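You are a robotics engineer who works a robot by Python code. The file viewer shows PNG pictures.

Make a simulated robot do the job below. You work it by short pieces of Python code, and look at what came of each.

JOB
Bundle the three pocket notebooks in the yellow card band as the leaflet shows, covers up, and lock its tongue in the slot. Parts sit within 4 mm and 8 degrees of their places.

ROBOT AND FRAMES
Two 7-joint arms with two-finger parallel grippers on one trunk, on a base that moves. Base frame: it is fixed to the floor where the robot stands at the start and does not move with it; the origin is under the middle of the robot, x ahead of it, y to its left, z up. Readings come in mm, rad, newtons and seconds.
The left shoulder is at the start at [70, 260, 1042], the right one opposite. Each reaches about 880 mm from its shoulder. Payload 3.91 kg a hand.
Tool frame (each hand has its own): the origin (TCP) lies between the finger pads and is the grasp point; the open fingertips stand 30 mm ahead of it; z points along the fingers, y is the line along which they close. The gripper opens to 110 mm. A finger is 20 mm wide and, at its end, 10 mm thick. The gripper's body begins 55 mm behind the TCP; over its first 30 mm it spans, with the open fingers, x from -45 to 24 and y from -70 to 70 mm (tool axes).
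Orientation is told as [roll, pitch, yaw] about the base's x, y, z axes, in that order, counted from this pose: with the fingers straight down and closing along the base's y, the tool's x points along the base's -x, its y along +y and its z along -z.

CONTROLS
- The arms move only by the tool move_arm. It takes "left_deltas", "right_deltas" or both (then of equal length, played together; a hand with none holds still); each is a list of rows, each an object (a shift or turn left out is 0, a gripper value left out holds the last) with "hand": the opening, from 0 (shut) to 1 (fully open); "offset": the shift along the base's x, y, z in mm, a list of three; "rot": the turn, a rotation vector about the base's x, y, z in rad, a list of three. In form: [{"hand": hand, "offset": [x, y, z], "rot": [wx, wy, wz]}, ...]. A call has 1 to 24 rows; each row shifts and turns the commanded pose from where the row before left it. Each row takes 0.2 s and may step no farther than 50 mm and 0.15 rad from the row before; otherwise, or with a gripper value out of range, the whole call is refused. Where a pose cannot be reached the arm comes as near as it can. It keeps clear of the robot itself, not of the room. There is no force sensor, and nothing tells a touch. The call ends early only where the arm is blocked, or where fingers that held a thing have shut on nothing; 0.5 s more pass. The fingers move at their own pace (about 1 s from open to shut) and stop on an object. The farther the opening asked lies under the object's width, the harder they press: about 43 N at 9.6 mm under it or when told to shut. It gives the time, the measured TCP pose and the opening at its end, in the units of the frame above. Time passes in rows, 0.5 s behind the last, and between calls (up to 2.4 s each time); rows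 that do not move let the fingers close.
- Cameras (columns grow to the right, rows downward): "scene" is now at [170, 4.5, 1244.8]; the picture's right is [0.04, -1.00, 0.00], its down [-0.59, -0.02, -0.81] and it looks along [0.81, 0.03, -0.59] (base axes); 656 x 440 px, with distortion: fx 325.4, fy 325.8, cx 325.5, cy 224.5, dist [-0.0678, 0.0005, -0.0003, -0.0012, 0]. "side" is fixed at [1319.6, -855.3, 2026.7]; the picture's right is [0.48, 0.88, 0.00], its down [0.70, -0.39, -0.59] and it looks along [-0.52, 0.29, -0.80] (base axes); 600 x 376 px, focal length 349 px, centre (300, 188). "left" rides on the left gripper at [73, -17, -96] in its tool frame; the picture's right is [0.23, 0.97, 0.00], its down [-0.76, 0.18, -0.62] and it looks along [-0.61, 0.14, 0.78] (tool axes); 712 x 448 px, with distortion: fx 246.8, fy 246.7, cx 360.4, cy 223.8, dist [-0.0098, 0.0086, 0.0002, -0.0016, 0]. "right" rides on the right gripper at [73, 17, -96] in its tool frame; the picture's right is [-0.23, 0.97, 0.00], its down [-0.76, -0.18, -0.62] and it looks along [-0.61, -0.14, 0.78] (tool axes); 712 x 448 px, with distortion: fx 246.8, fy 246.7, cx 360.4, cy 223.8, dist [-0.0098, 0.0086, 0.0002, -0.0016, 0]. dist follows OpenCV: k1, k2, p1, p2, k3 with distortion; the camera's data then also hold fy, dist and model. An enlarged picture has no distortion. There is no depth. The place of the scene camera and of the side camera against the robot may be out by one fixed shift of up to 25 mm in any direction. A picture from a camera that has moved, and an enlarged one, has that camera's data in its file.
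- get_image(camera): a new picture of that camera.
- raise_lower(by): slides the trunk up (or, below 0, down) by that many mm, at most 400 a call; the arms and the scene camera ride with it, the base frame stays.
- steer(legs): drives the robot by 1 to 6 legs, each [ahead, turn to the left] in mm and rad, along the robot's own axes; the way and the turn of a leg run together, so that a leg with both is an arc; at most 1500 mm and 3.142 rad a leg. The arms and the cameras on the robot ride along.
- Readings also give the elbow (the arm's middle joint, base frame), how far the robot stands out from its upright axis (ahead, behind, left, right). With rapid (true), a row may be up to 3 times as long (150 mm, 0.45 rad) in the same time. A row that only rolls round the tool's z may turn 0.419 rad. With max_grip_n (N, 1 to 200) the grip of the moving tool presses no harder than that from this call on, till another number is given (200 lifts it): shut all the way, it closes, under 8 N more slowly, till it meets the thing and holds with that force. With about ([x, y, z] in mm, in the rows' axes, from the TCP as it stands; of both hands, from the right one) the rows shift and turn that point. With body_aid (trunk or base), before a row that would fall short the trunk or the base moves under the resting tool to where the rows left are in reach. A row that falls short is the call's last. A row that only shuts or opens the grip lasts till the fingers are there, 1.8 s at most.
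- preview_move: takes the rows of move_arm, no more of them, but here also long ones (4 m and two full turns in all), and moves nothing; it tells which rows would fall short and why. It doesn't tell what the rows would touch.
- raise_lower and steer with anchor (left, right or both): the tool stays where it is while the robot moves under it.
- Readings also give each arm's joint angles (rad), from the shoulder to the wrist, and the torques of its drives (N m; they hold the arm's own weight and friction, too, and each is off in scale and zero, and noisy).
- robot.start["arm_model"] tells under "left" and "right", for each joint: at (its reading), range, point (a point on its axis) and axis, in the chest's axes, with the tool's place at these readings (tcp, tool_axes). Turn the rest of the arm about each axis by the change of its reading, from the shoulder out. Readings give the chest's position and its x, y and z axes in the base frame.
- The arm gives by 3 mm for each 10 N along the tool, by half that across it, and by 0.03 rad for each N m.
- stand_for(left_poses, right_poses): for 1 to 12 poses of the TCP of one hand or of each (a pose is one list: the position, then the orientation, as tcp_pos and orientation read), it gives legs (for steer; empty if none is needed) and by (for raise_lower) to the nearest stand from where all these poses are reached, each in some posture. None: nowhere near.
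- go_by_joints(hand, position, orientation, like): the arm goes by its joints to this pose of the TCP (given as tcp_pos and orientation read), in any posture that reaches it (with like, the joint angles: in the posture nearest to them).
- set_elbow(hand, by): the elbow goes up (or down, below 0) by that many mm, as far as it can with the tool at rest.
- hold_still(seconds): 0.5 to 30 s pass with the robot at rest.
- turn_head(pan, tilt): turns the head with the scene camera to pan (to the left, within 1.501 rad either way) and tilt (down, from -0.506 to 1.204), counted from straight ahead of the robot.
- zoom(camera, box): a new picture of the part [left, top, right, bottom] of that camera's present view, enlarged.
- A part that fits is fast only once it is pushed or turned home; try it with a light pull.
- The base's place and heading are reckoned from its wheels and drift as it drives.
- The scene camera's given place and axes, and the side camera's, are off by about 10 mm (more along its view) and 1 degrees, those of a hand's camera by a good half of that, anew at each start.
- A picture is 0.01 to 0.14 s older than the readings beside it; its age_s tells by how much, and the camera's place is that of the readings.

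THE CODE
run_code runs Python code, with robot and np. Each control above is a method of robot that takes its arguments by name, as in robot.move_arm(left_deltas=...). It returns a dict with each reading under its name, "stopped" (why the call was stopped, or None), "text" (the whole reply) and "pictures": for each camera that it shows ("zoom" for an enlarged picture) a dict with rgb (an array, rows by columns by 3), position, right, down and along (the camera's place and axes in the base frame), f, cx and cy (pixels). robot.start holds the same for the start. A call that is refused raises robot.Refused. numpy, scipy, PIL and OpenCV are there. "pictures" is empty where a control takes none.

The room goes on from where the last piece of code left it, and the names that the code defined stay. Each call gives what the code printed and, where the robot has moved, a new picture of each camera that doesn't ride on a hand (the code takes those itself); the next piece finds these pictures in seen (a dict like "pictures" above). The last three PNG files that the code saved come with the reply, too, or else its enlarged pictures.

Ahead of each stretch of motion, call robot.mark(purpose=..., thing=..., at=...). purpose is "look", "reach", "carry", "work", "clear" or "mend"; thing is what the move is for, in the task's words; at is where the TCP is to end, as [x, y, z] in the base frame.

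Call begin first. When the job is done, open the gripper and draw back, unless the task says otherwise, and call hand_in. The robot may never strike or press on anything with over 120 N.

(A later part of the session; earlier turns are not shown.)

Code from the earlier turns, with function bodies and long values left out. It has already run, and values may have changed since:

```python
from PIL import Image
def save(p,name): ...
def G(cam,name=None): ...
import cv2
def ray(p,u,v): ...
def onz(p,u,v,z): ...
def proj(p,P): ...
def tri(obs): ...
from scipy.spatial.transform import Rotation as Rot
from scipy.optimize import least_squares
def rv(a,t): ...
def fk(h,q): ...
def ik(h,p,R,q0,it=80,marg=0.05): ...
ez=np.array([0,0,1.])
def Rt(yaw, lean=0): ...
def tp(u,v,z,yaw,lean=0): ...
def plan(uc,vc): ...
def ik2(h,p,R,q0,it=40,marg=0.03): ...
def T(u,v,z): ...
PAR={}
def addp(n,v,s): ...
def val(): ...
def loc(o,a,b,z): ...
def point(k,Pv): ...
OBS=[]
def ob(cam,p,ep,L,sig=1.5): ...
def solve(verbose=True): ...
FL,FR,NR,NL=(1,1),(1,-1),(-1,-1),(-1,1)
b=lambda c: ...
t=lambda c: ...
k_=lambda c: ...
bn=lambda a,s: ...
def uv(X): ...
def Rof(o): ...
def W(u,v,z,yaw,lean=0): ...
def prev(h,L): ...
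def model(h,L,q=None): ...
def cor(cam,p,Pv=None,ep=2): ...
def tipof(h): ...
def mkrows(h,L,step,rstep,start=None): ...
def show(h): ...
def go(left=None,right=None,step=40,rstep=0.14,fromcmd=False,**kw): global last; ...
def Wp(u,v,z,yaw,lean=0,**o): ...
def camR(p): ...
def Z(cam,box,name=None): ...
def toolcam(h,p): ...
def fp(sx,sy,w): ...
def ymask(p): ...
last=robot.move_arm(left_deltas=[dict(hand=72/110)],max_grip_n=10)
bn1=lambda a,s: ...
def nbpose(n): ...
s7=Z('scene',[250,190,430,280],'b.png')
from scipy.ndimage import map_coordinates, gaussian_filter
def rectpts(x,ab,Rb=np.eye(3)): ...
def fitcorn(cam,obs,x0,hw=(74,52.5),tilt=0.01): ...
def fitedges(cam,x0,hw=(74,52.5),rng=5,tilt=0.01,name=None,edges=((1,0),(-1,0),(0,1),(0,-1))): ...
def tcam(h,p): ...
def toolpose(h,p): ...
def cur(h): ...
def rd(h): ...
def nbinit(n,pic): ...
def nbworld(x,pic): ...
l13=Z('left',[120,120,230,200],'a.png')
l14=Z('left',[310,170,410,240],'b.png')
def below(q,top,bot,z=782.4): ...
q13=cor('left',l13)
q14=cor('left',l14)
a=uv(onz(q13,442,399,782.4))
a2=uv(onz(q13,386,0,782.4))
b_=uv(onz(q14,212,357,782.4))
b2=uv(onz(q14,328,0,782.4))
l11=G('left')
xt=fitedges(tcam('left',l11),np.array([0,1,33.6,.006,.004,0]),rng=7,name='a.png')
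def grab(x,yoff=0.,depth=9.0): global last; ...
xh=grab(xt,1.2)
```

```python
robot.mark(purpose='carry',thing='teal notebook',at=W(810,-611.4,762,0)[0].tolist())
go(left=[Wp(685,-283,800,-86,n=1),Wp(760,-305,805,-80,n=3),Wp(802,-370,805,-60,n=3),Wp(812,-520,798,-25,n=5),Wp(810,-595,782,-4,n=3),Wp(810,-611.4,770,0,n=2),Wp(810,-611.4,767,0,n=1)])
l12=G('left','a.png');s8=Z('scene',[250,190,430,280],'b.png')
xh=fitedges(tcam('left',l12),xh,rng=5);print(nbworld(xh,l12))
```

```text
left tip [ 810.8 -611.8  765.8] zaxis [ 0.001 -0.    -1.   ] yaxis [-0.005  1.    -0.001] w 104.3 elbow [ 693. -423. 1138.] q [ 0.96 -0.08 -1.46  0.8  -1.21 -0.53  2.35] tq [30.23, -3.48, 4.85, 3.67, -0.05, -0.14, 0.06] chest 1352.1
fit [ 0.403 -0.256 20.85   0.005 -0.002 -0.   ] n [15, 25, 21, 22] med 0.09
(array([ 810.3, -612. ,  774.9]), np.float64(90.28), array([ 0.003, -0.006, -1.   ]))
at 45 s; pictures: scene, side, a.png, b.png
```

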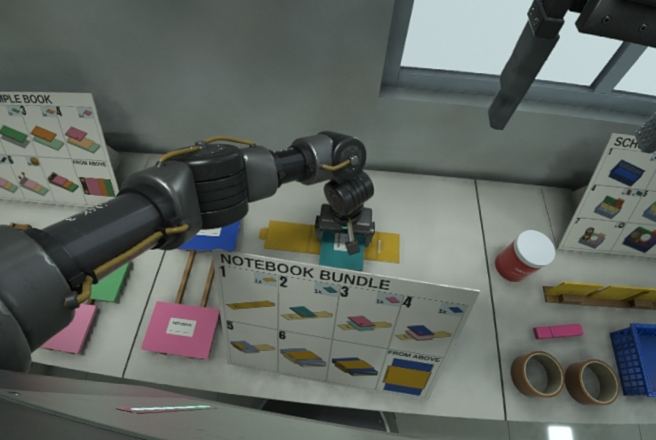

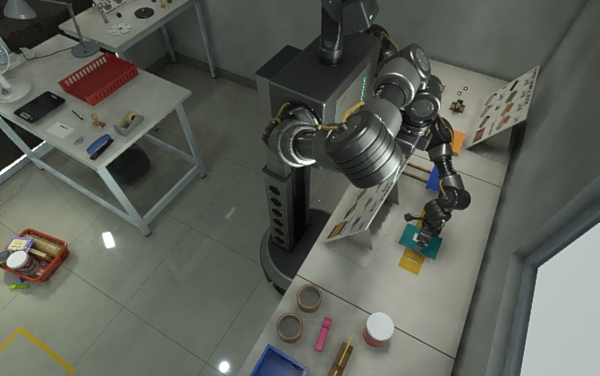

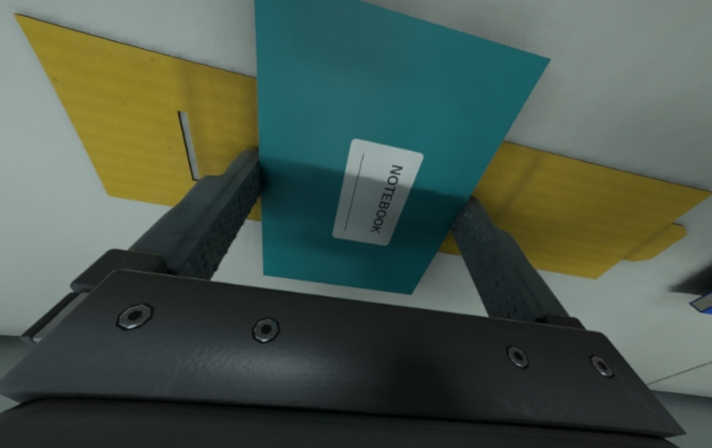

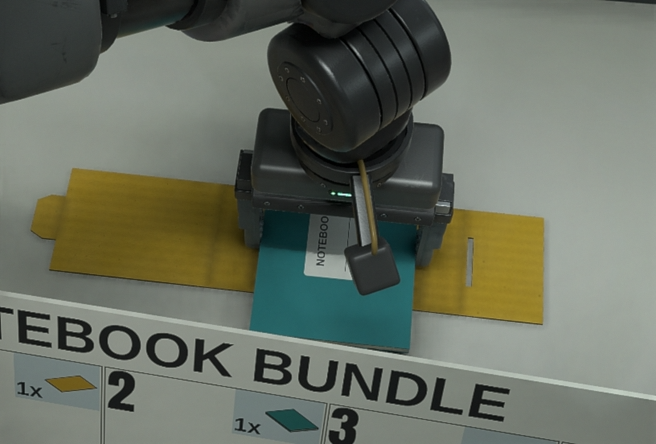

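```python
def rectify(q,o,ea,eb,ar,br,k):
    a,b=np.meshgrid(np.arange(ar[0],ar[1],1/k),np.arange(br[0],br[1],1/k));px=proj(q,o+a.reshape(-1,1)*ea+b.reshape(-1,1)*eb).astype(np.float32)
    return cv2.remap(q['rgb'],px[:,0].reshape(a.shape),px[:,1].reshape(a.shape),cv2.INTER_CUBIC)
Pv=val();print(Pv['bd']);o=loc(Pv['band1'],0,0,761.8);es=loc(Pv['band1'],1,0,761.8)-o;ew=np.cross(ez,es)
im=rectify(cor('scene',s7),o,es,ew,(-95,285),(-50,50),4);Image.fromarray(im).save('a.png')
from scipy.signal import find_peaks
ss=np.arange(-95,285,.25);pf=np.r_[im[50:110,:,0],im[290:350,:,0]].astype(float).mean(0);pf=gaussian_filter(pf,3)
print('creases',ss[find_peaks(-pf,prominence=5)[0]])
ym=ymask({'rgb':im});pc=ym[170:230].mean(0);pe=np.r_[ym[50:110],ym[290:350]].mean(0)
print('centre',ss[np.where(np.diff(pc>.35))[0]],'edge',ss[np.where(np.diff(pe>.35))[0]])
ww=np.arange(-50,50,.25)
for s_ in (-70,-32,240,257,262,266,271): print(s_,ww[np.where(np.diff(ym[:,int((s_+95)*4)]>.35))[0]])
x,e=fitcorn(tcam('left',l12),[((1,-1),(16,14.5)),((-1,-1),(106,195)),((1,1),(711.5,192)),((-1,1),(596,278))],np.array([0,25,34,0,0,0.]),hw=(40,168));print(x,e)
xb=fitedges(tcam('left',l12),x,hw=(40,168),rng=3,name='b.png');print(nbworld(xb,l12))
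```

```text
[-81.891 -28.066 114.299 144.56  254.098  79.927]
creases [-82.   -25.25   1.75 116.5  146.   257.25]
centre [-80.75 -32.25 -28.25 274.25] edge [-80.75 255.25]
-70 [-38.25  42.25]
-32 [-38.5  -15.75  19.25  42.25]
240 [-39.5  41.5]
257 [-16.25  18.25]
262 [-16.25  18.25]
266 [-16.    17.75]
271 [-13.25  15.  ]
[ 0.449 25.259 34.471 -0.003 -0.012  0.004] 1.6536566200389018
code31:32: RuntimeWarning: invalid value encountered in cast
  cv2.polylines(o,[np.round(cs*8).astype(np.int32)],True,(255,255,255),1,cv2.LINE_AA,3)
fit [ 63.435  49.309 -37.847  -0.003  -0.012   0.008] n [0, 2, 0, 0] med 0.0
(array([ 747. , -562.7,  833.5]), np.float64(89.8), array([ 0.013,  0.002, -1.   ]))
at 45 s; pictures: a.png, b.png
```

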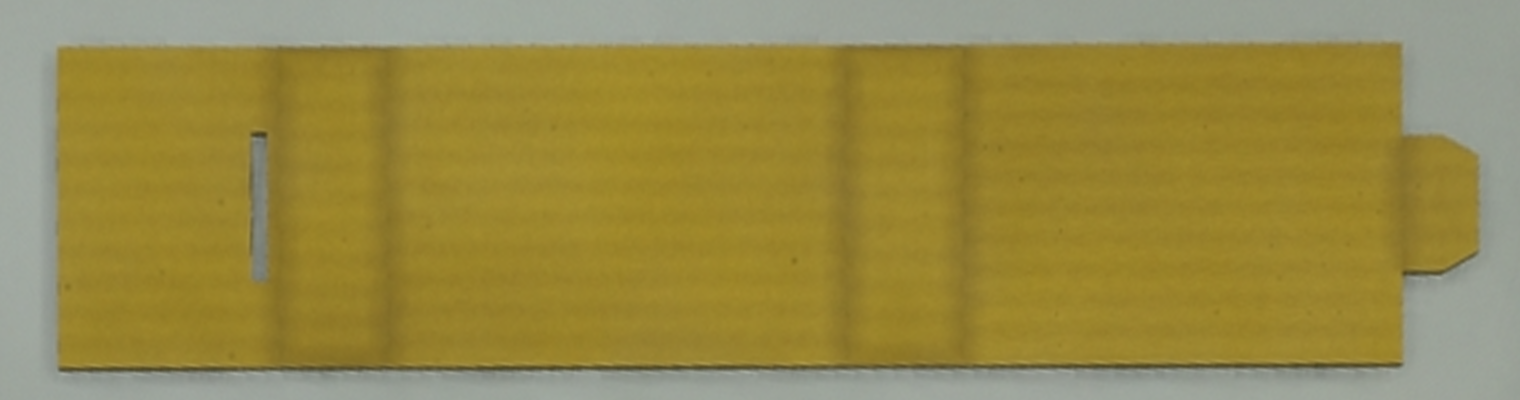

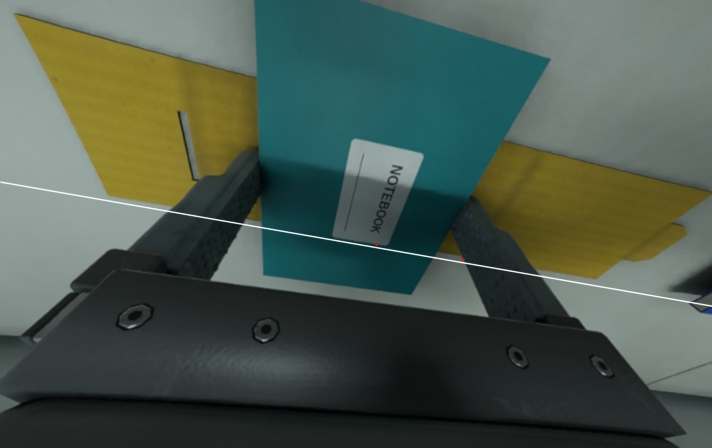

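```python
tq=tcam('left',l12)
chk=onz(tq,178,111.5,34.3);print(chk,onz(tq,186,112,34.3),onz(tq,255,77,34.3),onz(tq,505,141,34.3),onz(tq,255,220,34.3),onz(tq,445,253,34.3))
assert abs(chk[1]+94.2)<1.5
last=robot.move_arm(left_deltas=[dict(offset=[0,0,-2.2]),dict(offset=[0,0,-1.6])]);show('left')
last=robot.move_arm(left_deltas=[dict(hand=1)])
l15=G('left');x=fitedges(tcam('left',l15),xh,rng=5);print(nbworld(x,l15))
u_,v_,y_=nbpose('pink0')
robot.mark(purpose='reach',thing='pink notebook',at=W(u_,v_,773.5,y_-90)[0].tolist())
c=uv(tipof('left'))
go(left=[Wp(c[0],c[1],768,0,n=1),Wp(c[0],c[1],785,0,n=1),Wp(810,-590,805,-5,n=1),Wp(805,-370,825,-55,n=7),Wp(750,-290,825,-78,n=3),Wp(590,-280,815,-89,n=4),Wp(u_+3,v_,797,y_-90,n=2),Wp(u_,v_,787,y_-90,n=2)])
l11=G('left');xt=fitedges(tcam('left',l11),nbinit('pink0',l11),rng=7,name='a.png');print(nbworld(xt,l11))
s9=Z('scene',[250,190,430,280],'b.png')
```

```text
[ 19.218 -93.086  34.3  ] [ 19.806 -89.554  34.3  ] [ 41.45  -57.939  34.3  ] [40.501 62.524 34.3  ] [-38.856 -61.064  34.3  ] [-39.931  67.478  34.3  ]
left tip [ 811.3 -612.2  762.8] zaxis [ 0.    -0.001 -1.   ] yaxis [-0.003  1.    -0.001] w 104.3 elbow [ 692. -424. 1138.] q [ 0.96 -0.08 -1.46  0.78 -1.2  -0.52  2.33] tq [29.52, -4.07, 4.34, 4.12, -0.06, -0.04, 0.06] chest 1352.1
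fit [ 0.233 -0.014 22.49   0.003  0.    -0.   ] n [15, 25, 23, 24] med 0.11
(array([ 811.1, -612.4,  770.1]), np.float64(90.16), array([-0.   , -0.005, -1.   ]))
left tip [ 550.8 -281.6  788.2] zaxis [-0.003 -0.003 -1.   ] yaxis [ 1.     0.006 -0.003] w 110.4 elbow [ 561.  -55. 1192.] q [ 0.85  1.   -1.91  2.13 -0.85 -0.79  0.93] tq [13.79, 9.5, 3.17, 5.59, -0.05, 0.09, 0.15] chest 1352.1
fit [-1.918  0.487 35.479  0.002  0.002  0.005] n [18, 25, 24, 24] med 0.11
(array([ 551.2, -283.6,  782.7]), np.float64(0.08), array([-0.005, -0.001, -1.   ]))
at 51 s; pictures: scene, side, a.png, b.png
```

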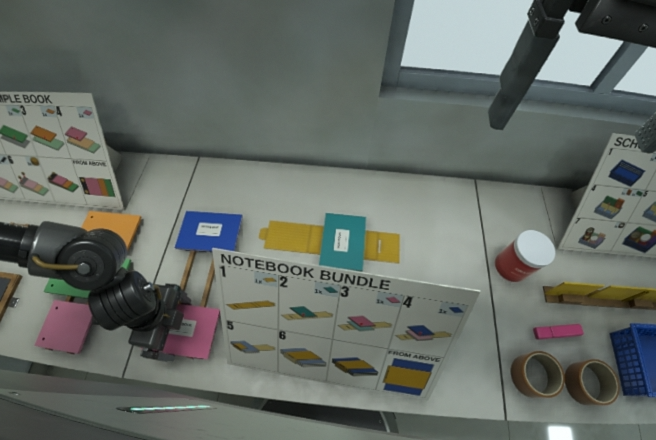

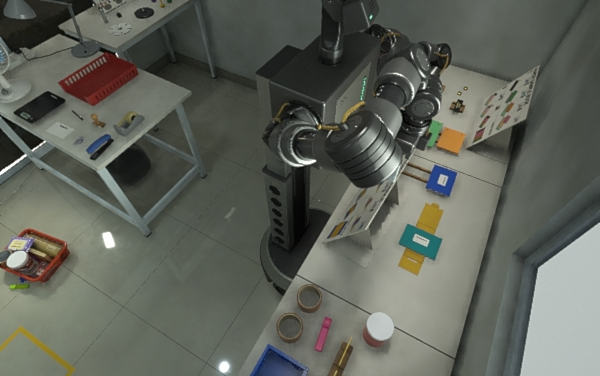

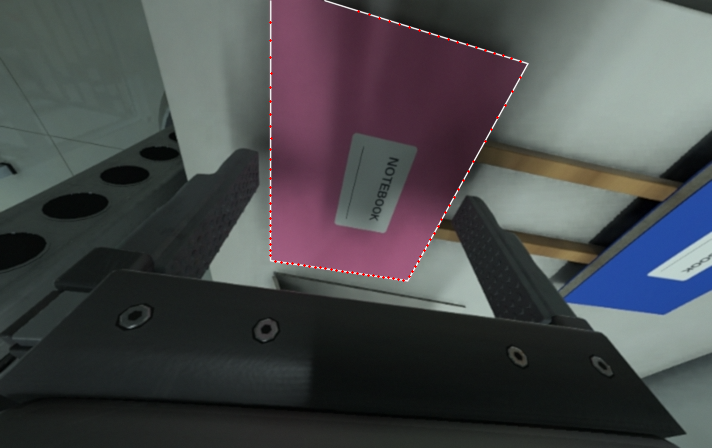

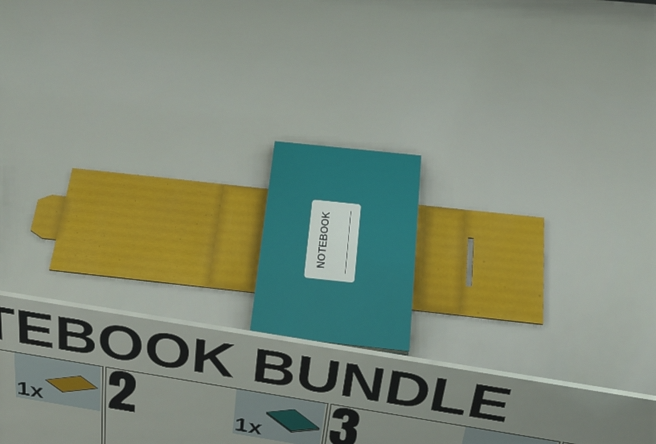

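```python
o_sc=o+1.75*es+1.5*ew
def sw(X): return np.array([(X-o_sc)@es,(X-o_sc)@ew]).round(1)
print('teal corners s,w',sw(onz(cor('scene',s9),275,141,769.8)),sw(onz(cor('scene',s9),421,155.5,769.8)))
def grab(x,yoff=0.,depth=9.0):
    global last
    p,R=cur('left');d=R@np.array([x[0],x[1]-yoff,0])*.7;d[2]=0;dz=x[2]-30+depth
    last=robot.move_arm(left_deltas=[dict(offset=(d-ez*2).tolist(),rot=[0,0,-x[5]+.003])]+[dict(offset=[0,0,-(dz-2)/2])]*2);show('left')
    x2=fitedges(tcam('left',G('left')),np.array([0,yoff,30-depth,x[3],x[4],0]),rng=7,name='c.png')
    assert abs(x2[2]-30+depth)<1.0 and abs(x2[1])<2.4
    last=robot.move_arm(left_deltas=[dict(hand=90/110)],max_grip_n=35);show('left')
    return fitedges(tcam('left',G('left')),np.array([x2[0],0,x2[2],x[3],x[4],0]),rng=5)
xh=grab(xt)
robot.mark(purpose='carry',thing='pink notebook',at=W(810,-611.6,770,0)[0].tolist())
c=uv(tipof('left'))
go(left=[Wp(c[0],c[1],c[2]+3,-90,n=1),Wp(c[0],c[1],c[2]+11,-90,n=1),Wp(c[0]+10,c[1],797,-90,n=1),Wp(600,-280,806,-90,n=2),Wp(700,-285,807,-87,n=3),Wp(765,-308,806,-79,n=2),Wp(802,-370,806,-60,n=3),Wp(812,-520,802,-25,n=5),Wp(810,-595,789,-4,n=3),Wp(810,-611.4,778,0,n=2),Wp(810,-611.4,775,0,n=1)])
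l12=G('left','a.png')
xh=fitedges(tcam('left',l12),xh,rng=5);print(nbworld(xh,l12))
s9=Z('scene',[250,190,430,280],'b.png')
```

```text
teal corners s,w [111.2 -75.3] [  6.3 -75.5]
left tip [ 551.9 -282.2  773.1] zaxis [-0.003 -0.002 -1.   ] yaxis [ 1.     0.01  -0.003] w 110.4 elbow [ 560.  -60. 1184.] q [ 0.82  0.98 -1.91  2.08 -0.8  -0.79  0.88] tq [13.17, 10.36, 3.11, 5.82, -0.07, -0.02, -0.03] chest 1352.1
fit [-0.811 -0.013 20.112  0.004  0.003  0.006] n [16, 25, 24, 24] med 0.11
left tip [ 552.2 -282.3  773.6] zaxis [-0.003 -0.001 -1.   ] yaxis [ 1.     0.009 -0.003] w 103.8 elbow [ 558.  -58. 1185.] q [ 0.82  0.98 -1.91  2.08 -0.8  -0.79  0.89] tq [13.71, 9.67, 2.99, 4.5, -0.11, -0.01, 0.15] chest 1352.1
fit [-0.773 -0.217 21.081  0.003  0.004  0.005] n [16, 25, 25, 24] med 0.1
left tip [ 807.8 -611.7  773.9] zaxis [-0.002  0.005 -1.   ] yaxis [0.002 1.    0.005] w 103.8 elbow [ 700. -418. 1148.] q [ 0.99 -0.07 -1.52  0.85 -1.23 -0.48  2.42] tq [30.99, -4.72, 5.07, 2.61, -0.04, 0.14, 0.08] chest 1351.9
fit [-0.87  -0.303 21.154  0.001  0.003  0.005] n [16, 25, 25, 24] med 0.09
(array([ 808.7, -612.1,  782.8]), np.float64(89.58), array([-0.005,  0.004, -1.   ]))
at 58 s; pictures: scene, side, c.png, a.png, b.png
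```

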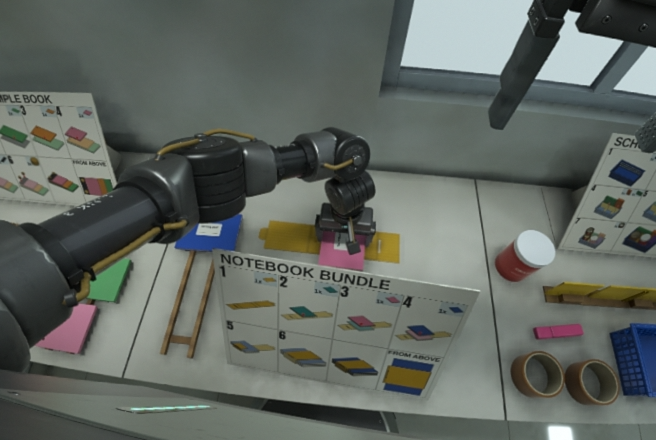

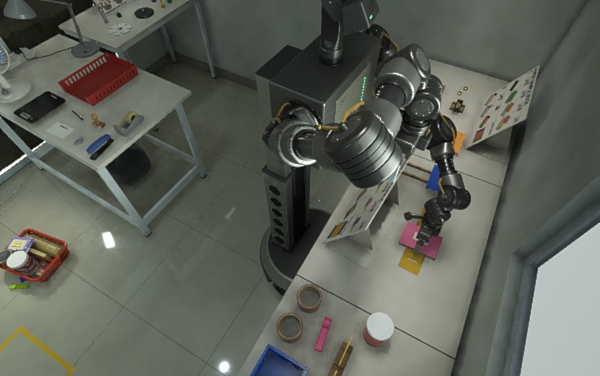

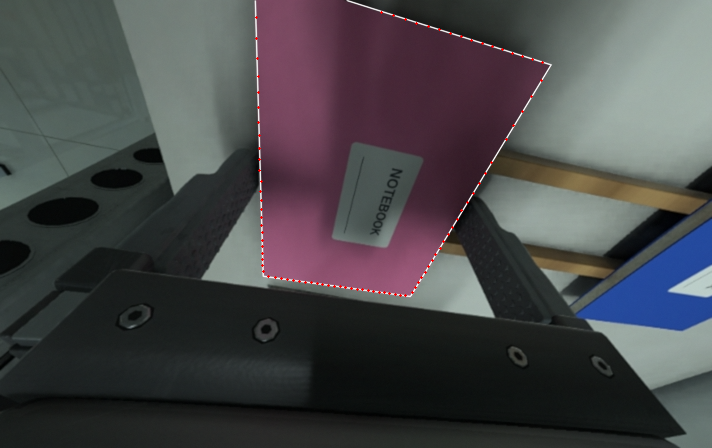

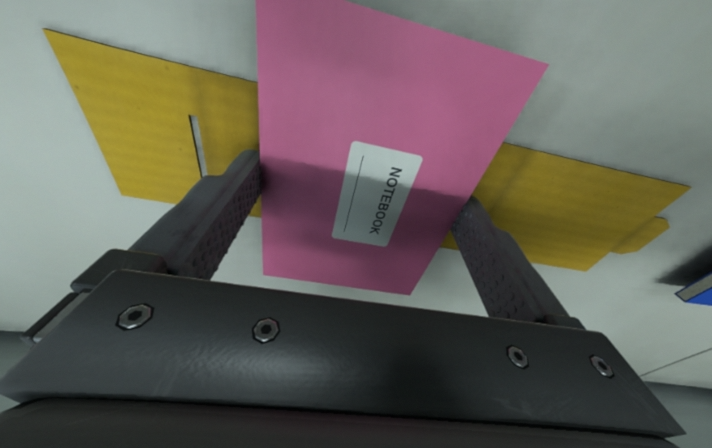

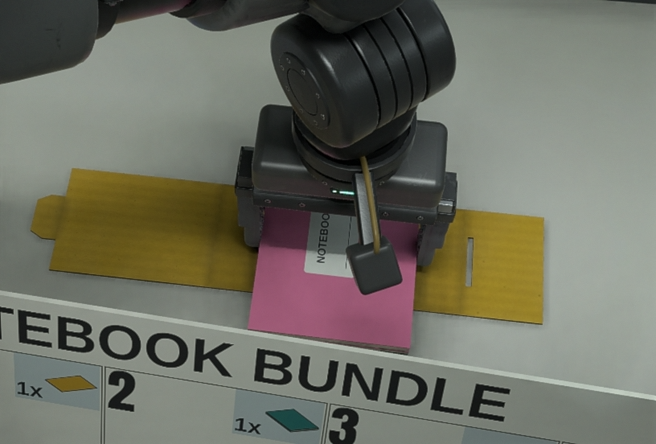

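```python
def bandoff(pic,cs,z0):
    x,e=fitcorn(tcam('left',pic),list(zip([(1,-1),(-1,-1),(1,1),(-1,1)],cs)),np.array([0,25,z0,0,0,0.]),hw=(40,168),tilt=.003)
    Rb=Rot.from_rotvec(x[3:]).as_matrix();d=Rb.T@(xh[:3]-x[:3]);print('band fit',x,round(e,1),'w',round(d[0],1),'s',round(d[1]+85.5,1),'h',round(-d[2],1),'yaw',round(xh[5]-x[5],3));return d[0],d[1]+85.5,xh[5]-x[5]
w_,s_,yw=bandoff(l12,[(43,29.5),(121,194),(691,187),(586,270)],42)
assert abs(w_)<3 and abs(s_-60.5)<2.5
last=robot.move_arm(left_deltas=[dict(offset=(T(.5*w_,.8*(60.7-s_),-1.8)).tolist(),rot=[0,0,yw]),dict(offset=[0,0,-1.7])]);show('left')
last=robot.move_arm(left_deltas=[dict(hand=1)])
l15=G('left');x=fitedges(tcam('left',l15),xh,rng=5);print(nbworld(x,l15))
u_,v_,y_=791.5,-277,2.3
robot.mark(purpose='reach',thing='blue notebook',at=W(u_,v_,773.5,y_-90)[0].tolist())
c=uv(tipof('left'))
go(left=[Wp(c[0],c[1],776,0,n=1),Wp(c[0],c[1],792,0,n=1),Wp(810,-590,805,-5,n=1),Wp(802,-340,812,-66,n=8),Wp(793,-285,802,-81,n=2),Wp(u_,v_,787,y_-90,n=3)])
l11=G('left');xt=fitedges(tcam('left',l11),nbinit('blue0',l11),rng=7,name='a.png');print(nbworld(xt,l11))
s9=Z('scene',[250,190,430,280],'b.png')
```

```text
band fit [-2.5   25.207 42.746  0.001 -0.    -0.004] 1.1 w 1.7 s 60.0 h 21.6 yaw 0.009
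left tip [ 808.6 -611.6  771.6] zaxis [ 0.     0.005 -1.   ] yaxis [-0.005  1.     0.005] w 103.8 elbow [ 696. -419. 1148.] q [ 0.99 -0.07 -1.52  0.83 -1.22 -0.48  2.41] tq [29.53, -3.19, 4.09, 4.37, -0.09, -0.12, 0.13] chest 1351.9
fit [-1.083 -0.046 22.528  0.007 -0.001  0.005] n [17, 25, 25, 24] med 0.09
(array([ 809.7, -611.7,  778.9]), np.float64(89.99), array([ 0.001, -0.002, -1.   ]))
left tip [ 791.2 -276.7  785.8] zaxis [-0.005 -0.001 -1.   ] yaxis [ 0.999  0.042 -0.005] w 109.8 elbow [ 664. -130. 1214.] q [ 1.13  0.73 -1.83  1.45 -0.98 -0.26  0.76] tq [26.08, 5.11, 5.91, 1.24, 0.04, -0.03, 0.09] chest 1351.7
fit [-1.437 -0.286 34.251 -0.001  0.002  0.003] n [17, 25, 25, 23] med 0.08
(array([ 790.9, -278.1,  781.5]), np.float64(2.23), array([-0.004,  0.001, -1.   ]))
at 63 s; pictures: scene, side, a.png, b.png
```

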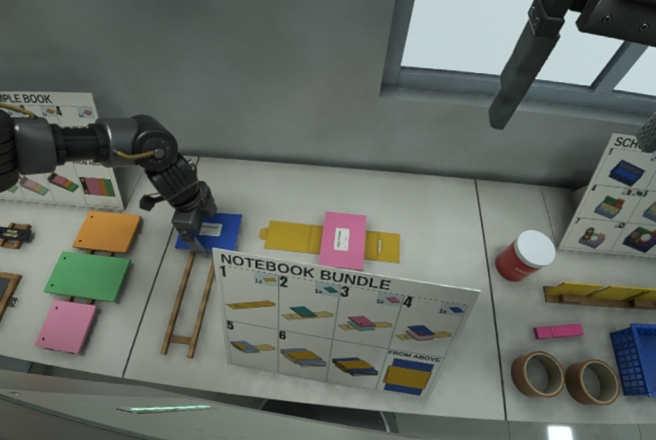

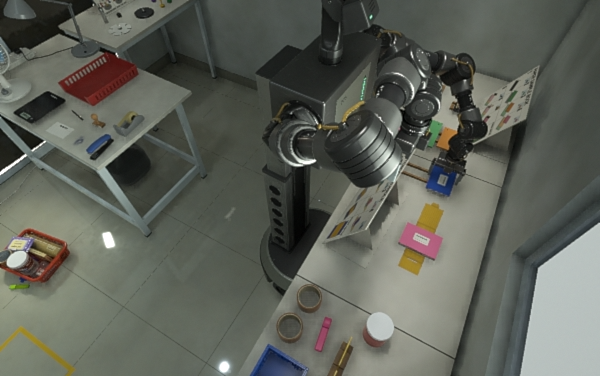

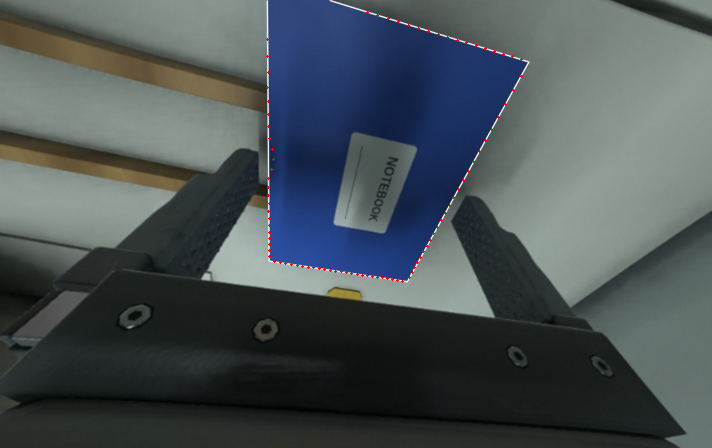

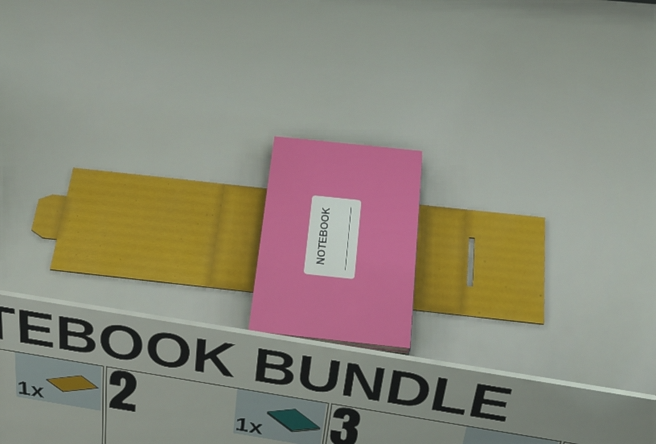

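```python
q=cor('scene',s9);print('pink corners s,w',[sw(onz(q,*c,778)) for c in [(274.5,137),(422,151),(411,347)]],'band',sw(onz(q,546,218,761.8)),sw(onz(q,73,168,761.8)))
xh=grab(xt)
robot.mark(purpose='carry',thing='blue notebook',at=W(810,-611.4,778,0)[0].tolist())
c=uv(tipof('left'));ut=810.3+xh[0]
go(left=[Wp(c[0],c[1],c[2]+3,-87.7,n=1),Wp(c[0],c[1],c[2]+11,-87.7,n=1),Wp(c[0]+1,c[1]-8,797,-85,n=1),Wp(802,-370,808,-60,n=4),Wp(812,-520,808,-25,n=5),Wp(810,-595,797,-4,n=3),Wp(ut,-611.2,786,0,n=2),Wp(ut,-611.2,783,0,n=1)])
l12=G('left','a.png')
xh=fitedges(tcam('left',l12),xh,rng=5);print(nbworld(xh,l12))
```

```text
pink corners s,w [array([111.6, -73.3]), array([  6.8, -74.1]), array([ 5.9, 73.4])] band [-83.9 -39.6] [252.9 -40.4]
left tip [ 792.2 -279.5  773.7] zaxis [-0.004 -0.001 -1.   ] yaxis [ 0.999  0.044 -0.004] w 109.8 elbow [ 663. -139. 1206.] q [ 1.1   0.71 -1.83  1.41 -0.96 -0.26  0.74] tq [26.03, 6.03, 5.77, 2.06, 0.02, -0.2, 0.14] chest 1351.7
fit [ 1.099 -0.369 21.531  0.     0.002  0.005] n [14, 25, 25, 23] med 0.08
left tip [ 792.3 -279.4  773.6] zaxis [-0.004 -0.001 -1.   ] yaxis [ 0.999  0.044 -0.004] w 104.3 elbow [ 663. -139. 1206.] q [ 1.1   0.71 -1.83  1.41 -0.96 -0.26  0.74] tq [25.92, 5.58, 5.96, 1.41, -0.04, -0.16, 0.06] chest 1351.7
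fit [ 0.827 -0.291 21.422  0.     0.002  0.005] n [15, 25, 25, 23] med 0.08
left tip [ 810.7 -608.1  782.4] zaxis [ 0.002  0.001 -1.   ] yaxis [0.003 1.    0.   ] w 104.3 elbow [ 704. -412. 1152.] q [ 1.01 -0.05 -1.53  0.9  -1.24 -0.47  2.45] tq [30.18, -3.34, 4.91, 3.6, -0.1, -0.04, 0.05] chest 1351.5
fit [ 0.833 -0.304 21.48   0.001  0.002  0.005] n [15, 25, 25, 22] med 0.07
(array([ 809.9, -608.4,  790.9]), np.float64(89.54), array([ 0., -0., -1.]))
at 69 s; pictures: scene, side, c.png, a.png
```

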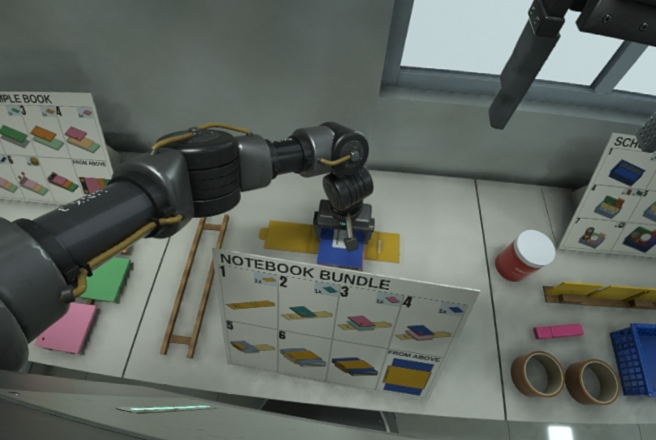

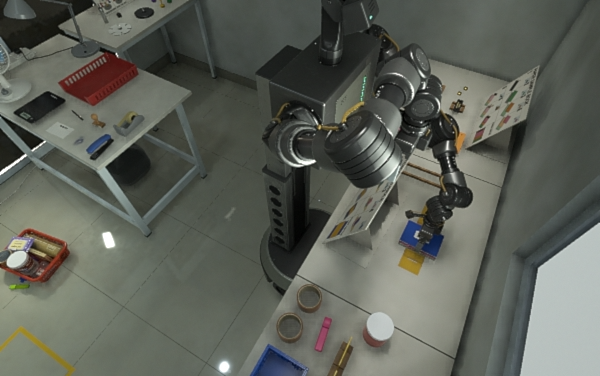

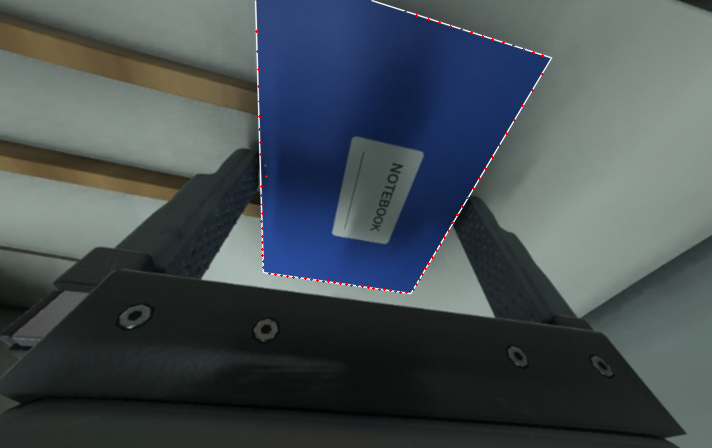

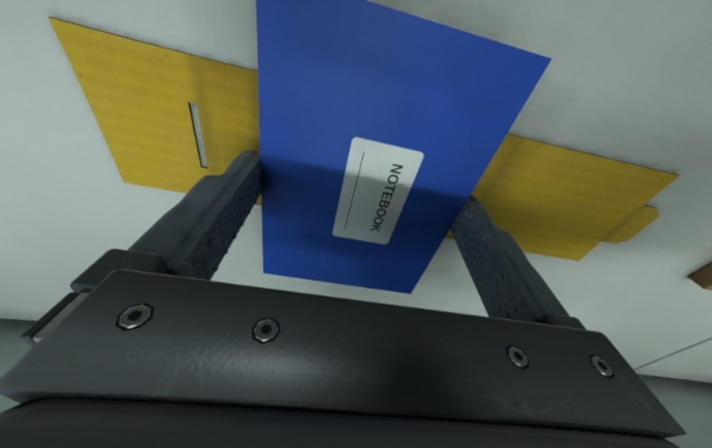

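```python
w_,s_,yw=bandoff(l12,[(49.5,17),(123,181.5),(679,176),(578,260.5)],51)
last=robot.move_arm(left_deltas=[dict(offset=(T(.5*w_,(60.3-s_),-1.2)).tolist(),rot=[0,0,yw]),dict(offset=[0,0,-1.8])]);show('left')
l12=G('left','a.png');print(nbworld(xh,l12))
```

```text
band fit [ 0.57  22.368 50.554 -0.    -0.    -0.001] 1.0 w 0.3 s 62.8 h 29.1 yaw 0.006
left tip [ 811.9 -610.7  779.4] zaxis [ 0.002 -0.    -1.   ] yaxis [-0.004  1.    -0.   ] w 104.3 elbow [ 702. -415. 1149.] q [ 1.01 -0.06 -1.53  0.87 -1.24 -0.47  2.45] tq [30.24, -3.17, 4.93, 3.48, -0.11, -0.09, 0.08] chest 1351.5
(array([ 811., -611.,  788.]), np.float64(89.98), array([ 0.   , -0.001, -1.   ]))
at 70 s; pictures: scene, side, a.png
```

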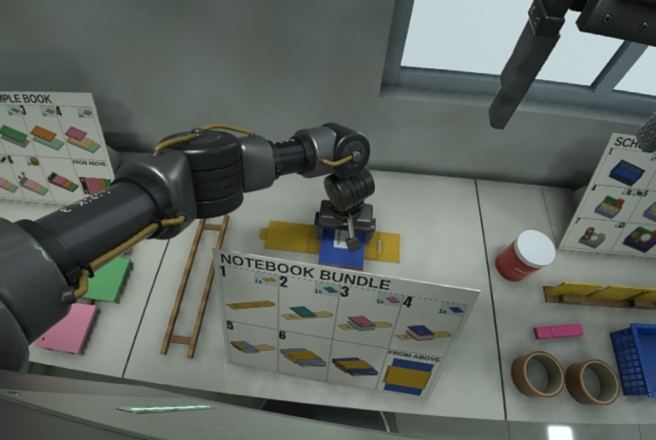

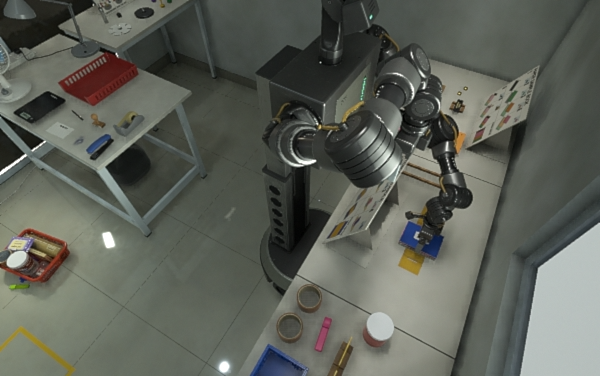

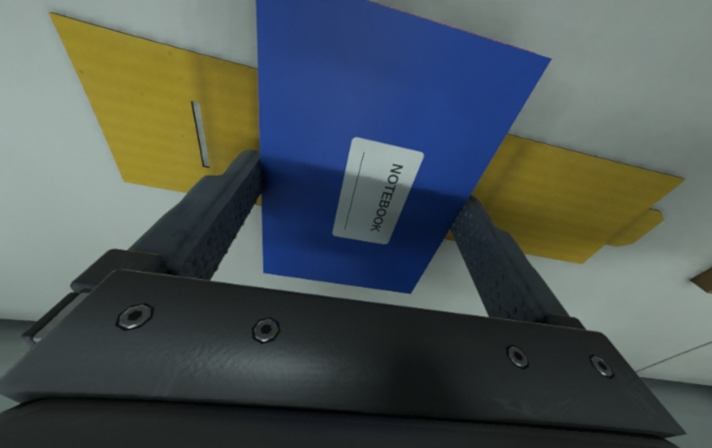

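```python
last=robot.move_arm(left_deltas=[dict(hand=1)])
l15=G('left');x=fitedges(tcam('left',l15),xh,rng=5);print(nbworld(x,l15))
V0=-671.6;U0=810.;Z0=761.
robot.mark(purpose='reach',thing='slot flap of the yellow card band',at=W(U0,V0-62,760.3,90)[0].tolist())
c=uv(tipof('left'));print(uv(tipof('right')))
LL=[Wp(c[0],c[1],785,0,n=1),Wp(c[0],c[1],800,0,n=1),Wp(810,-595,812,-7,n=1),Wp(810,V0+200,815,-90,n=11,g=96)]
RR=[Wp(760,-765,1180,-90,n=11),Wp(810,-750,1000,-180,n=11),Wp(U0,V0-62,815,-270,n=11,g=96)]
prev('right',RR)
go(left=LL,right=RR)
r2=G('right','a.png');s9=Z('scene',[250,190,430,280],'b.png')
```

```text
fit [ 1.309 -0.276 23.96   0.004  0.002  0.005] n [14, 25, 25, 24] med 0.09
(array([ 810.3, -611.1,  785.1]), np.float64(90.0), array([-0.001, -0.004, -1.   ]))
[ 655.4 -775.7 1321. ]
every row is in reach
left tip [ 809.7 -471.9  818.2] zaxis [ 0.002  0.001 -1.   ] yaxis [ 1.    -0.002  0.002] w 96.0 elbow [ 732. -273. 1220.] q [ 1.23  0.31 -1.87  1.42 -1.12 -0.26  1.13] tq [30.72, 0.72, 6.21, 0.93, -0.09, 0.1, 0.14] chest 1350.0
right tip [ 811.3 -731.9  815.9] zaxis [ 0.001 -0.    -1.   ] yaxis [-1.     0.003 -0.001] w 96.0 elbow [ 720. -921. 1214.] q [ 1.23  0.18 -1.87  1.28 -1.13 -0.22  1.08] tq [20.73, -1.32, 7.0, 1.09, 0.03, -0.16, 0.14] chest 1350.0
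at 78 s; pictures: scene, side, a.png, b.png
```

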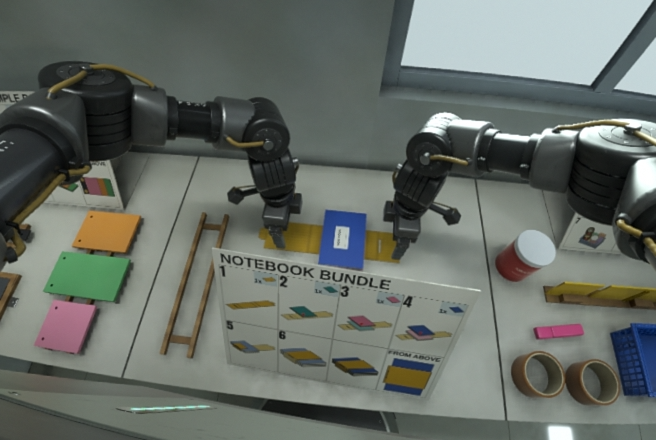

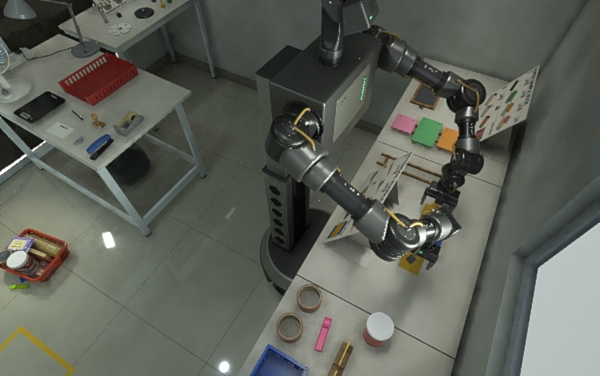

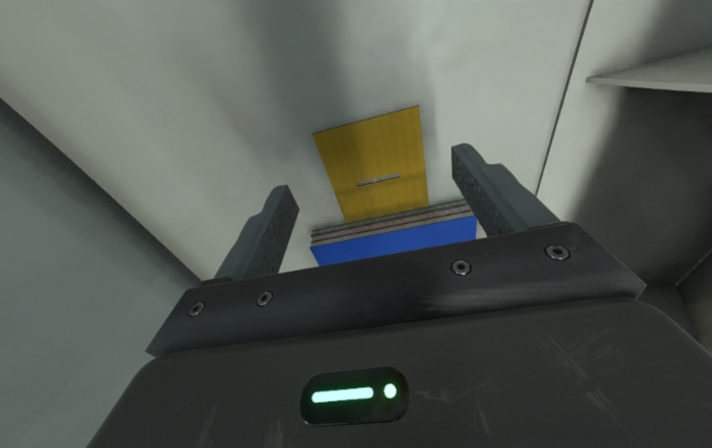

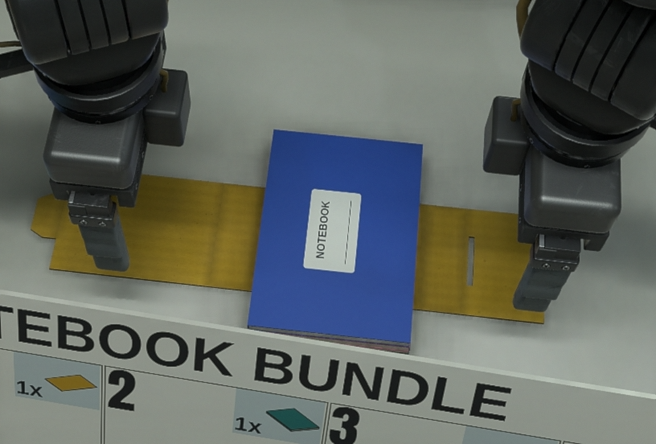

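```python
r3=Z('right',[270,95,500,275],'a.png');l16=G('left','b.png');l17=Z('left',[235,150,495,310],'c.png')
```

```text
at 78 s; pictures: a.png, b.png, c.png
```

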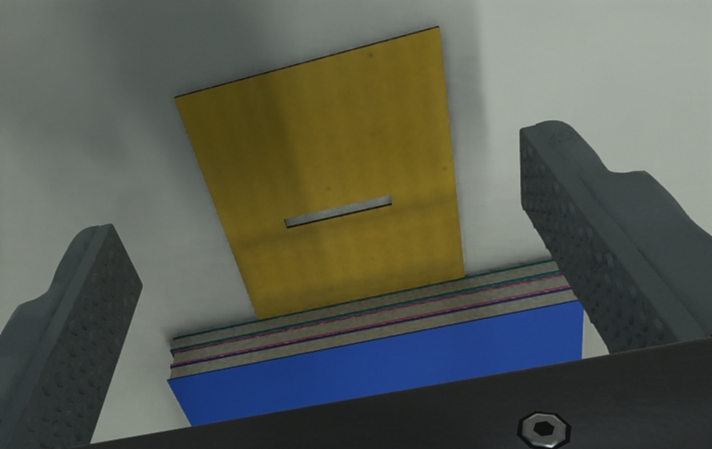

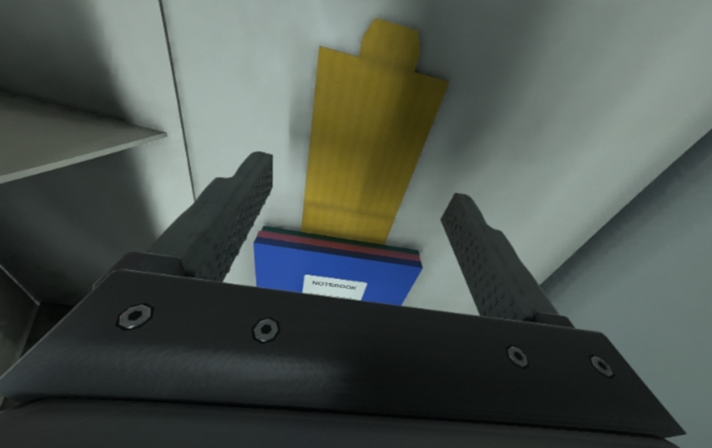

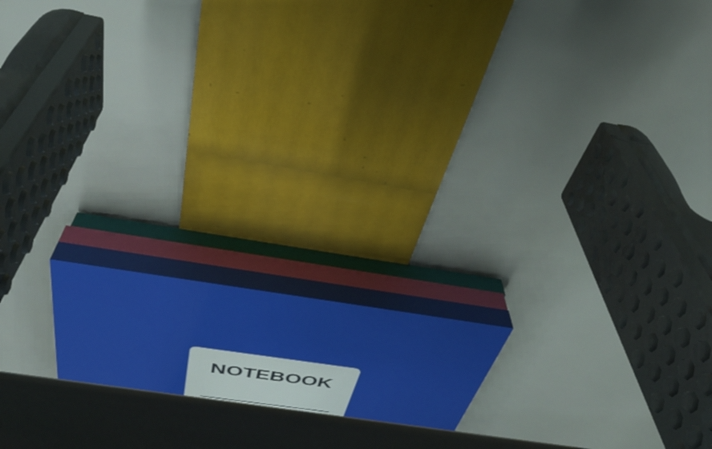

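```python
addp('blue1',[*T(810,-611.2,0)[:2],np.radians(120),24],np.array([50,50,1,.3]));b1=lambda c:('blue1',*c)
PAR['bd'][1][:]=[-82.5,-27,114.6,144.1,253.5,80];PAR['bd'][2][:]=[.4,.4,.4,.4,.4,.1]
ob('right',r3,2,[(bn1('A',-1),(175,98.5)),(bn1('A',1),(439,28)),(b1(NR),(167,380)),(b1(NL),(583,300))],3)
ob('right',toolcam('right',r3),2,[(fp(1,-1,96),(112,223)),(fp(-1,-1,96),(142,286)),(fp(1,1,96),(519,129)),(fp(-1,1,96),(521,205))],1.5)
ob('left',l17,2,[(b1(FL),(50,260)),(b1(FR),(513,329))],3)
ob('left',l16,2,[(bn1('E',1),(319,45)),(bn1('E',-1),(448,81))],1.2)
ob('scene',s9,2,[(b1(FR),(273,130)),(b1(NR),(423,144)),(b1(NL),(412,344)),(b1(FL),(248,327)),(bn1('E',1),(50,269)),(bn1('A',1),(543,323))],1.5)
solve(False);Pv=val()
for n in ('scene','left','right','zb','fing'):print(n,Pv[n])
print(nbpose('band1'),nbpose('blue1'))
q=cor('right',r3);print([uv(onz(q,*c,761.8)) for c in [(175,98.5),(439,28),(286,228),(392,205)]],[uv(onz(q,*c,785.8)) for c in [(167,380),(583,300)]])
q=cor('left',l16);print([uv(onz(q,*c,761.8)) for c in [(319,45),(448,81)]],[uv(onz(cor('left',l17),*c,785.8)) for c in [(50,260),(513,329)]])
def dirv(a): a=np.radians(a);return np.array([np.cos(a),np.sin(a)])
def Apt(b,a,d,off=0):  # wall angle b, flap angle a (absolute, from flat), d along flap, off to inner side; returns v,z
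    x=27*dirv(b)+d*dirv(a)+off*dirv(a+90);return V0-x[0],Z0+x[1]
def Ept(dd,e,d,off=0):
    x=29.3*dirv(dd)+d*dirv(e)+off*dirv(e+90);return V0+114.6+x[0],Z0+x[1]
for d in (30,42):
  prev('right',[Wp(U0,*Apt(a,a,d),90,a) for a in (0,10,20,28,32,35,38,41)])
prev('right',[Wp(U0,*Apt(20,20,30),90,a) for a in (0,-30,-50,-60,-70)])
```

```text
scene [ 4.403 -9.429 15.72   0.009  0.005 -0.001]
left [-2.096 -2.545  8.547 -0.009 -0.003  0.005]
right [-3.288  5.94  -5.762 -0.002 -0.014  0.013]
zb [763.238]
fing [ 9.817  1.403 30.019]
(np.float64(809.4), np.float64(-670.7), np.float64(89.77297803244787)) (np.float64(809.1), np.float64(-610.7), np.float64(90.12953760432329))
[array([ 849. , -751.8,  761.8]), array([ 768.9, -751.9,  761.8]), array([ 827.7, -699.9,  761.8]), array([ 790.3, -699.6,  761.8])] [array([ 883.4, -661.6,  785.8]), array([ 734.9, -662.3,  785.8])]
[array([ 770.9, -416.9,  761.8]), array([ 851. , -417.3,  761.8])] [array([ 735.9, -561. ,  785.8]), array([ 886. , -560.3,  785.8])]
right hand would fall short: row 5 (row 5: joint 2 at its end (1 is at the shoulder); short by 5.0 mm and 0.07 rad; another posture of the arm reaches the last pose; with body_aid the robot looks for a place from which the rows are in reach)
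every row is in reach
every row is in reach
at 78 s; pictures: scene, side
```

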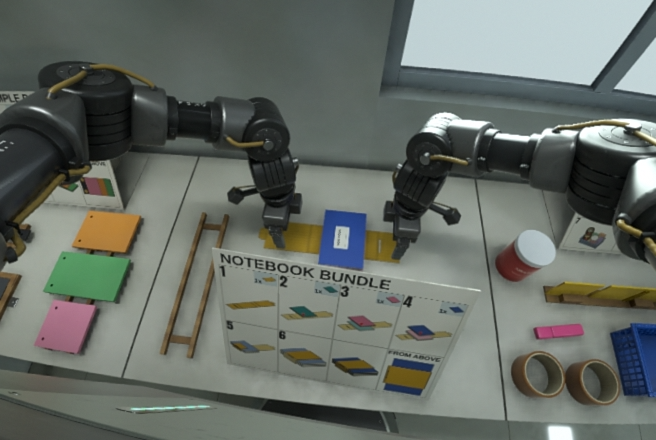

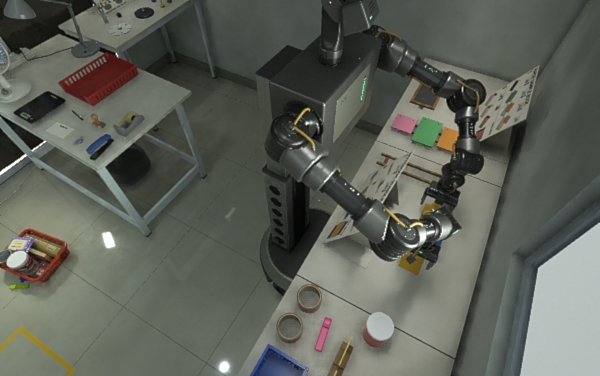

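```python
OBS[:]=[(c_,p_,e_,L_,s_*(3 if e_<2 else 1)) for c_,p_,e_,L_,s_ in OBS]
PAR['zb'][1][:]=761.8;PAR['zb'][2][:]=0.3;PAR['fing'][2][:]=[1,.2,.3]
solve(False);Pv=val()
for n in ('scene','left','right','zb','fing'):print(n,Pv[n])
print(nbpose('band1'),nbpose('blue1'))
U0=809.3;V0=-670.3
v_=Apt(0,0,42)[0]
robot.mark(purpose='reach',thing='slot flap of the yellow card band',at=W(U0,v_,760,90)[0].tolist())
go(right=[Wp(U0,v_,775,90,n=2),Wp(U0,v_,764,90,n=1),Wp(U0,v_,759.3,90,n=2)])
last=robot.move_arm(right_deltas=[dict(hand=70/110)],max_grip_n=12);show('right')
r4=Z('right',[240,80,520,280],'a.png')
```

```text
scene [  4.873 -11.848  16.98    0.007   0.005  -0.003]
left [-1.961 -2.294 10.564 -0.004 -0.003  0.005]
right [-3.37   5.824 -3.434  0.    -0.014  0.012]
zb [761.987]
fing [ 9.673  0.623 30.111]
(np.float64(810.0), np.float64(-671.1), np.float64(89.8387965063441)) (np.float64(809.7), np.float64(-611.0), np.float64(90.20308043481566))
right tip [ 808.1 -739.5  760.6] zaxis [ 0.002 -0.001 -1.   ] yaxis [-1.    -0.005 -0.002] w 95.8 elbow [ 706. -906. 1182.] q [ 1.14  0.14 -1.94  1.12 -1.01 -0.2   0.96] tq [17.39, 0.03, 4.59, 0.45, -0.55, -0.07, 0.02] chest 1350.5
right tip [ 808.  -739.8  760.5] zaxis [ 0.001 -0.001 -1.   ] yaxis [-1.    -0.005 -0.001] w 79.4 elbow [ 707. -905. 1184.] q [ 1.14  0.14 -1.94  1.12 -1.01 -0.2   0.96] tq [17.29, -1.89, 4.24, 0.26, -0.2, 0.14, 0.1] chest 1350.5
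at 81 s; pictures: scene, side, a.png
```

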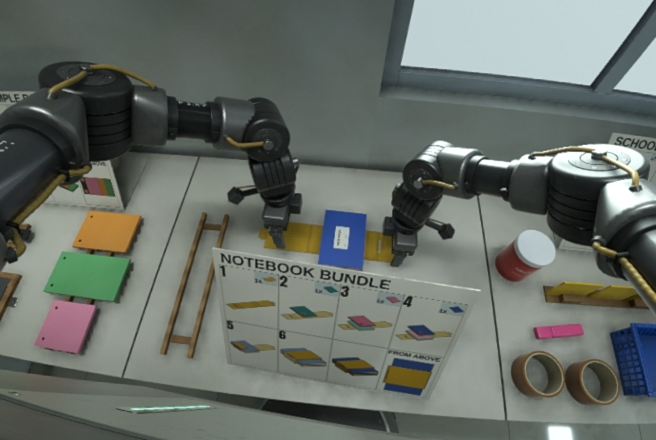

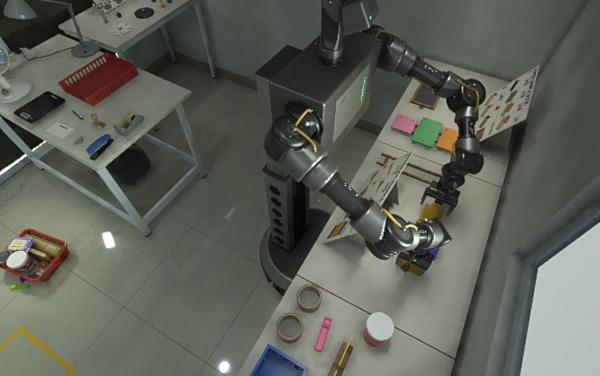

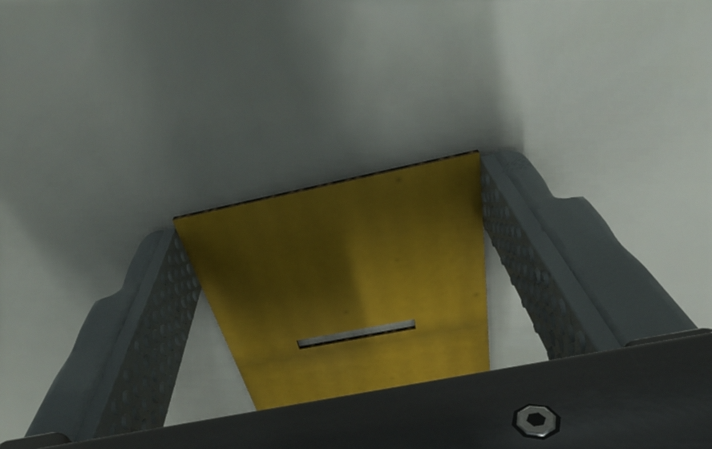

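```python
tq=tcam('right',r4);e=[onz(tq,175,220,28.5),onz(tq,479,153.5,28.5)];print(e)
xe=(e[0][0]+e[1][0])/2;c=uv(tipof('right'));rad=82.5-xe;V0=c[1]+rad;U0=c[0];print(V0,rad)
robot.mark(purpose='work',thing='fold the slot flap',at=W(U0,*Apt(35,35,rad-27,-.6),90,35)[0].tolist())
go(right=[Wp(U0,*Apt(a,a,rad-27,.2),90,a,n=1) for a in (2.5,7,12.5,18,23.5,28.5,32.5,35)])
r4=G('right','a.png');s9=Z('scene',[300,190,420,280],'b.png')
```

```text
[array([ 12.727, -39.025,  28.5  ]), array([11.522, 39.932, 28.5  ])]
-669.4247156152219 70.37528438477801
right tip [ 808.6 -728.7  798.4] zaxis [-0.007 -0.571 -0.821] yaxis [-1.     0.009  0.003] w 79.3 elbow [ 632. -776. 1095.] q [ 0.73 -0.22 -0.69  0.61 -1.13 -1.78  0.16] tq [19.12, -7.5, 1.73, 5.0, 0.03, -0.79, 0.22] chest 1349.9
at 84 s; pictures: scene, side, a.png, b.png
```

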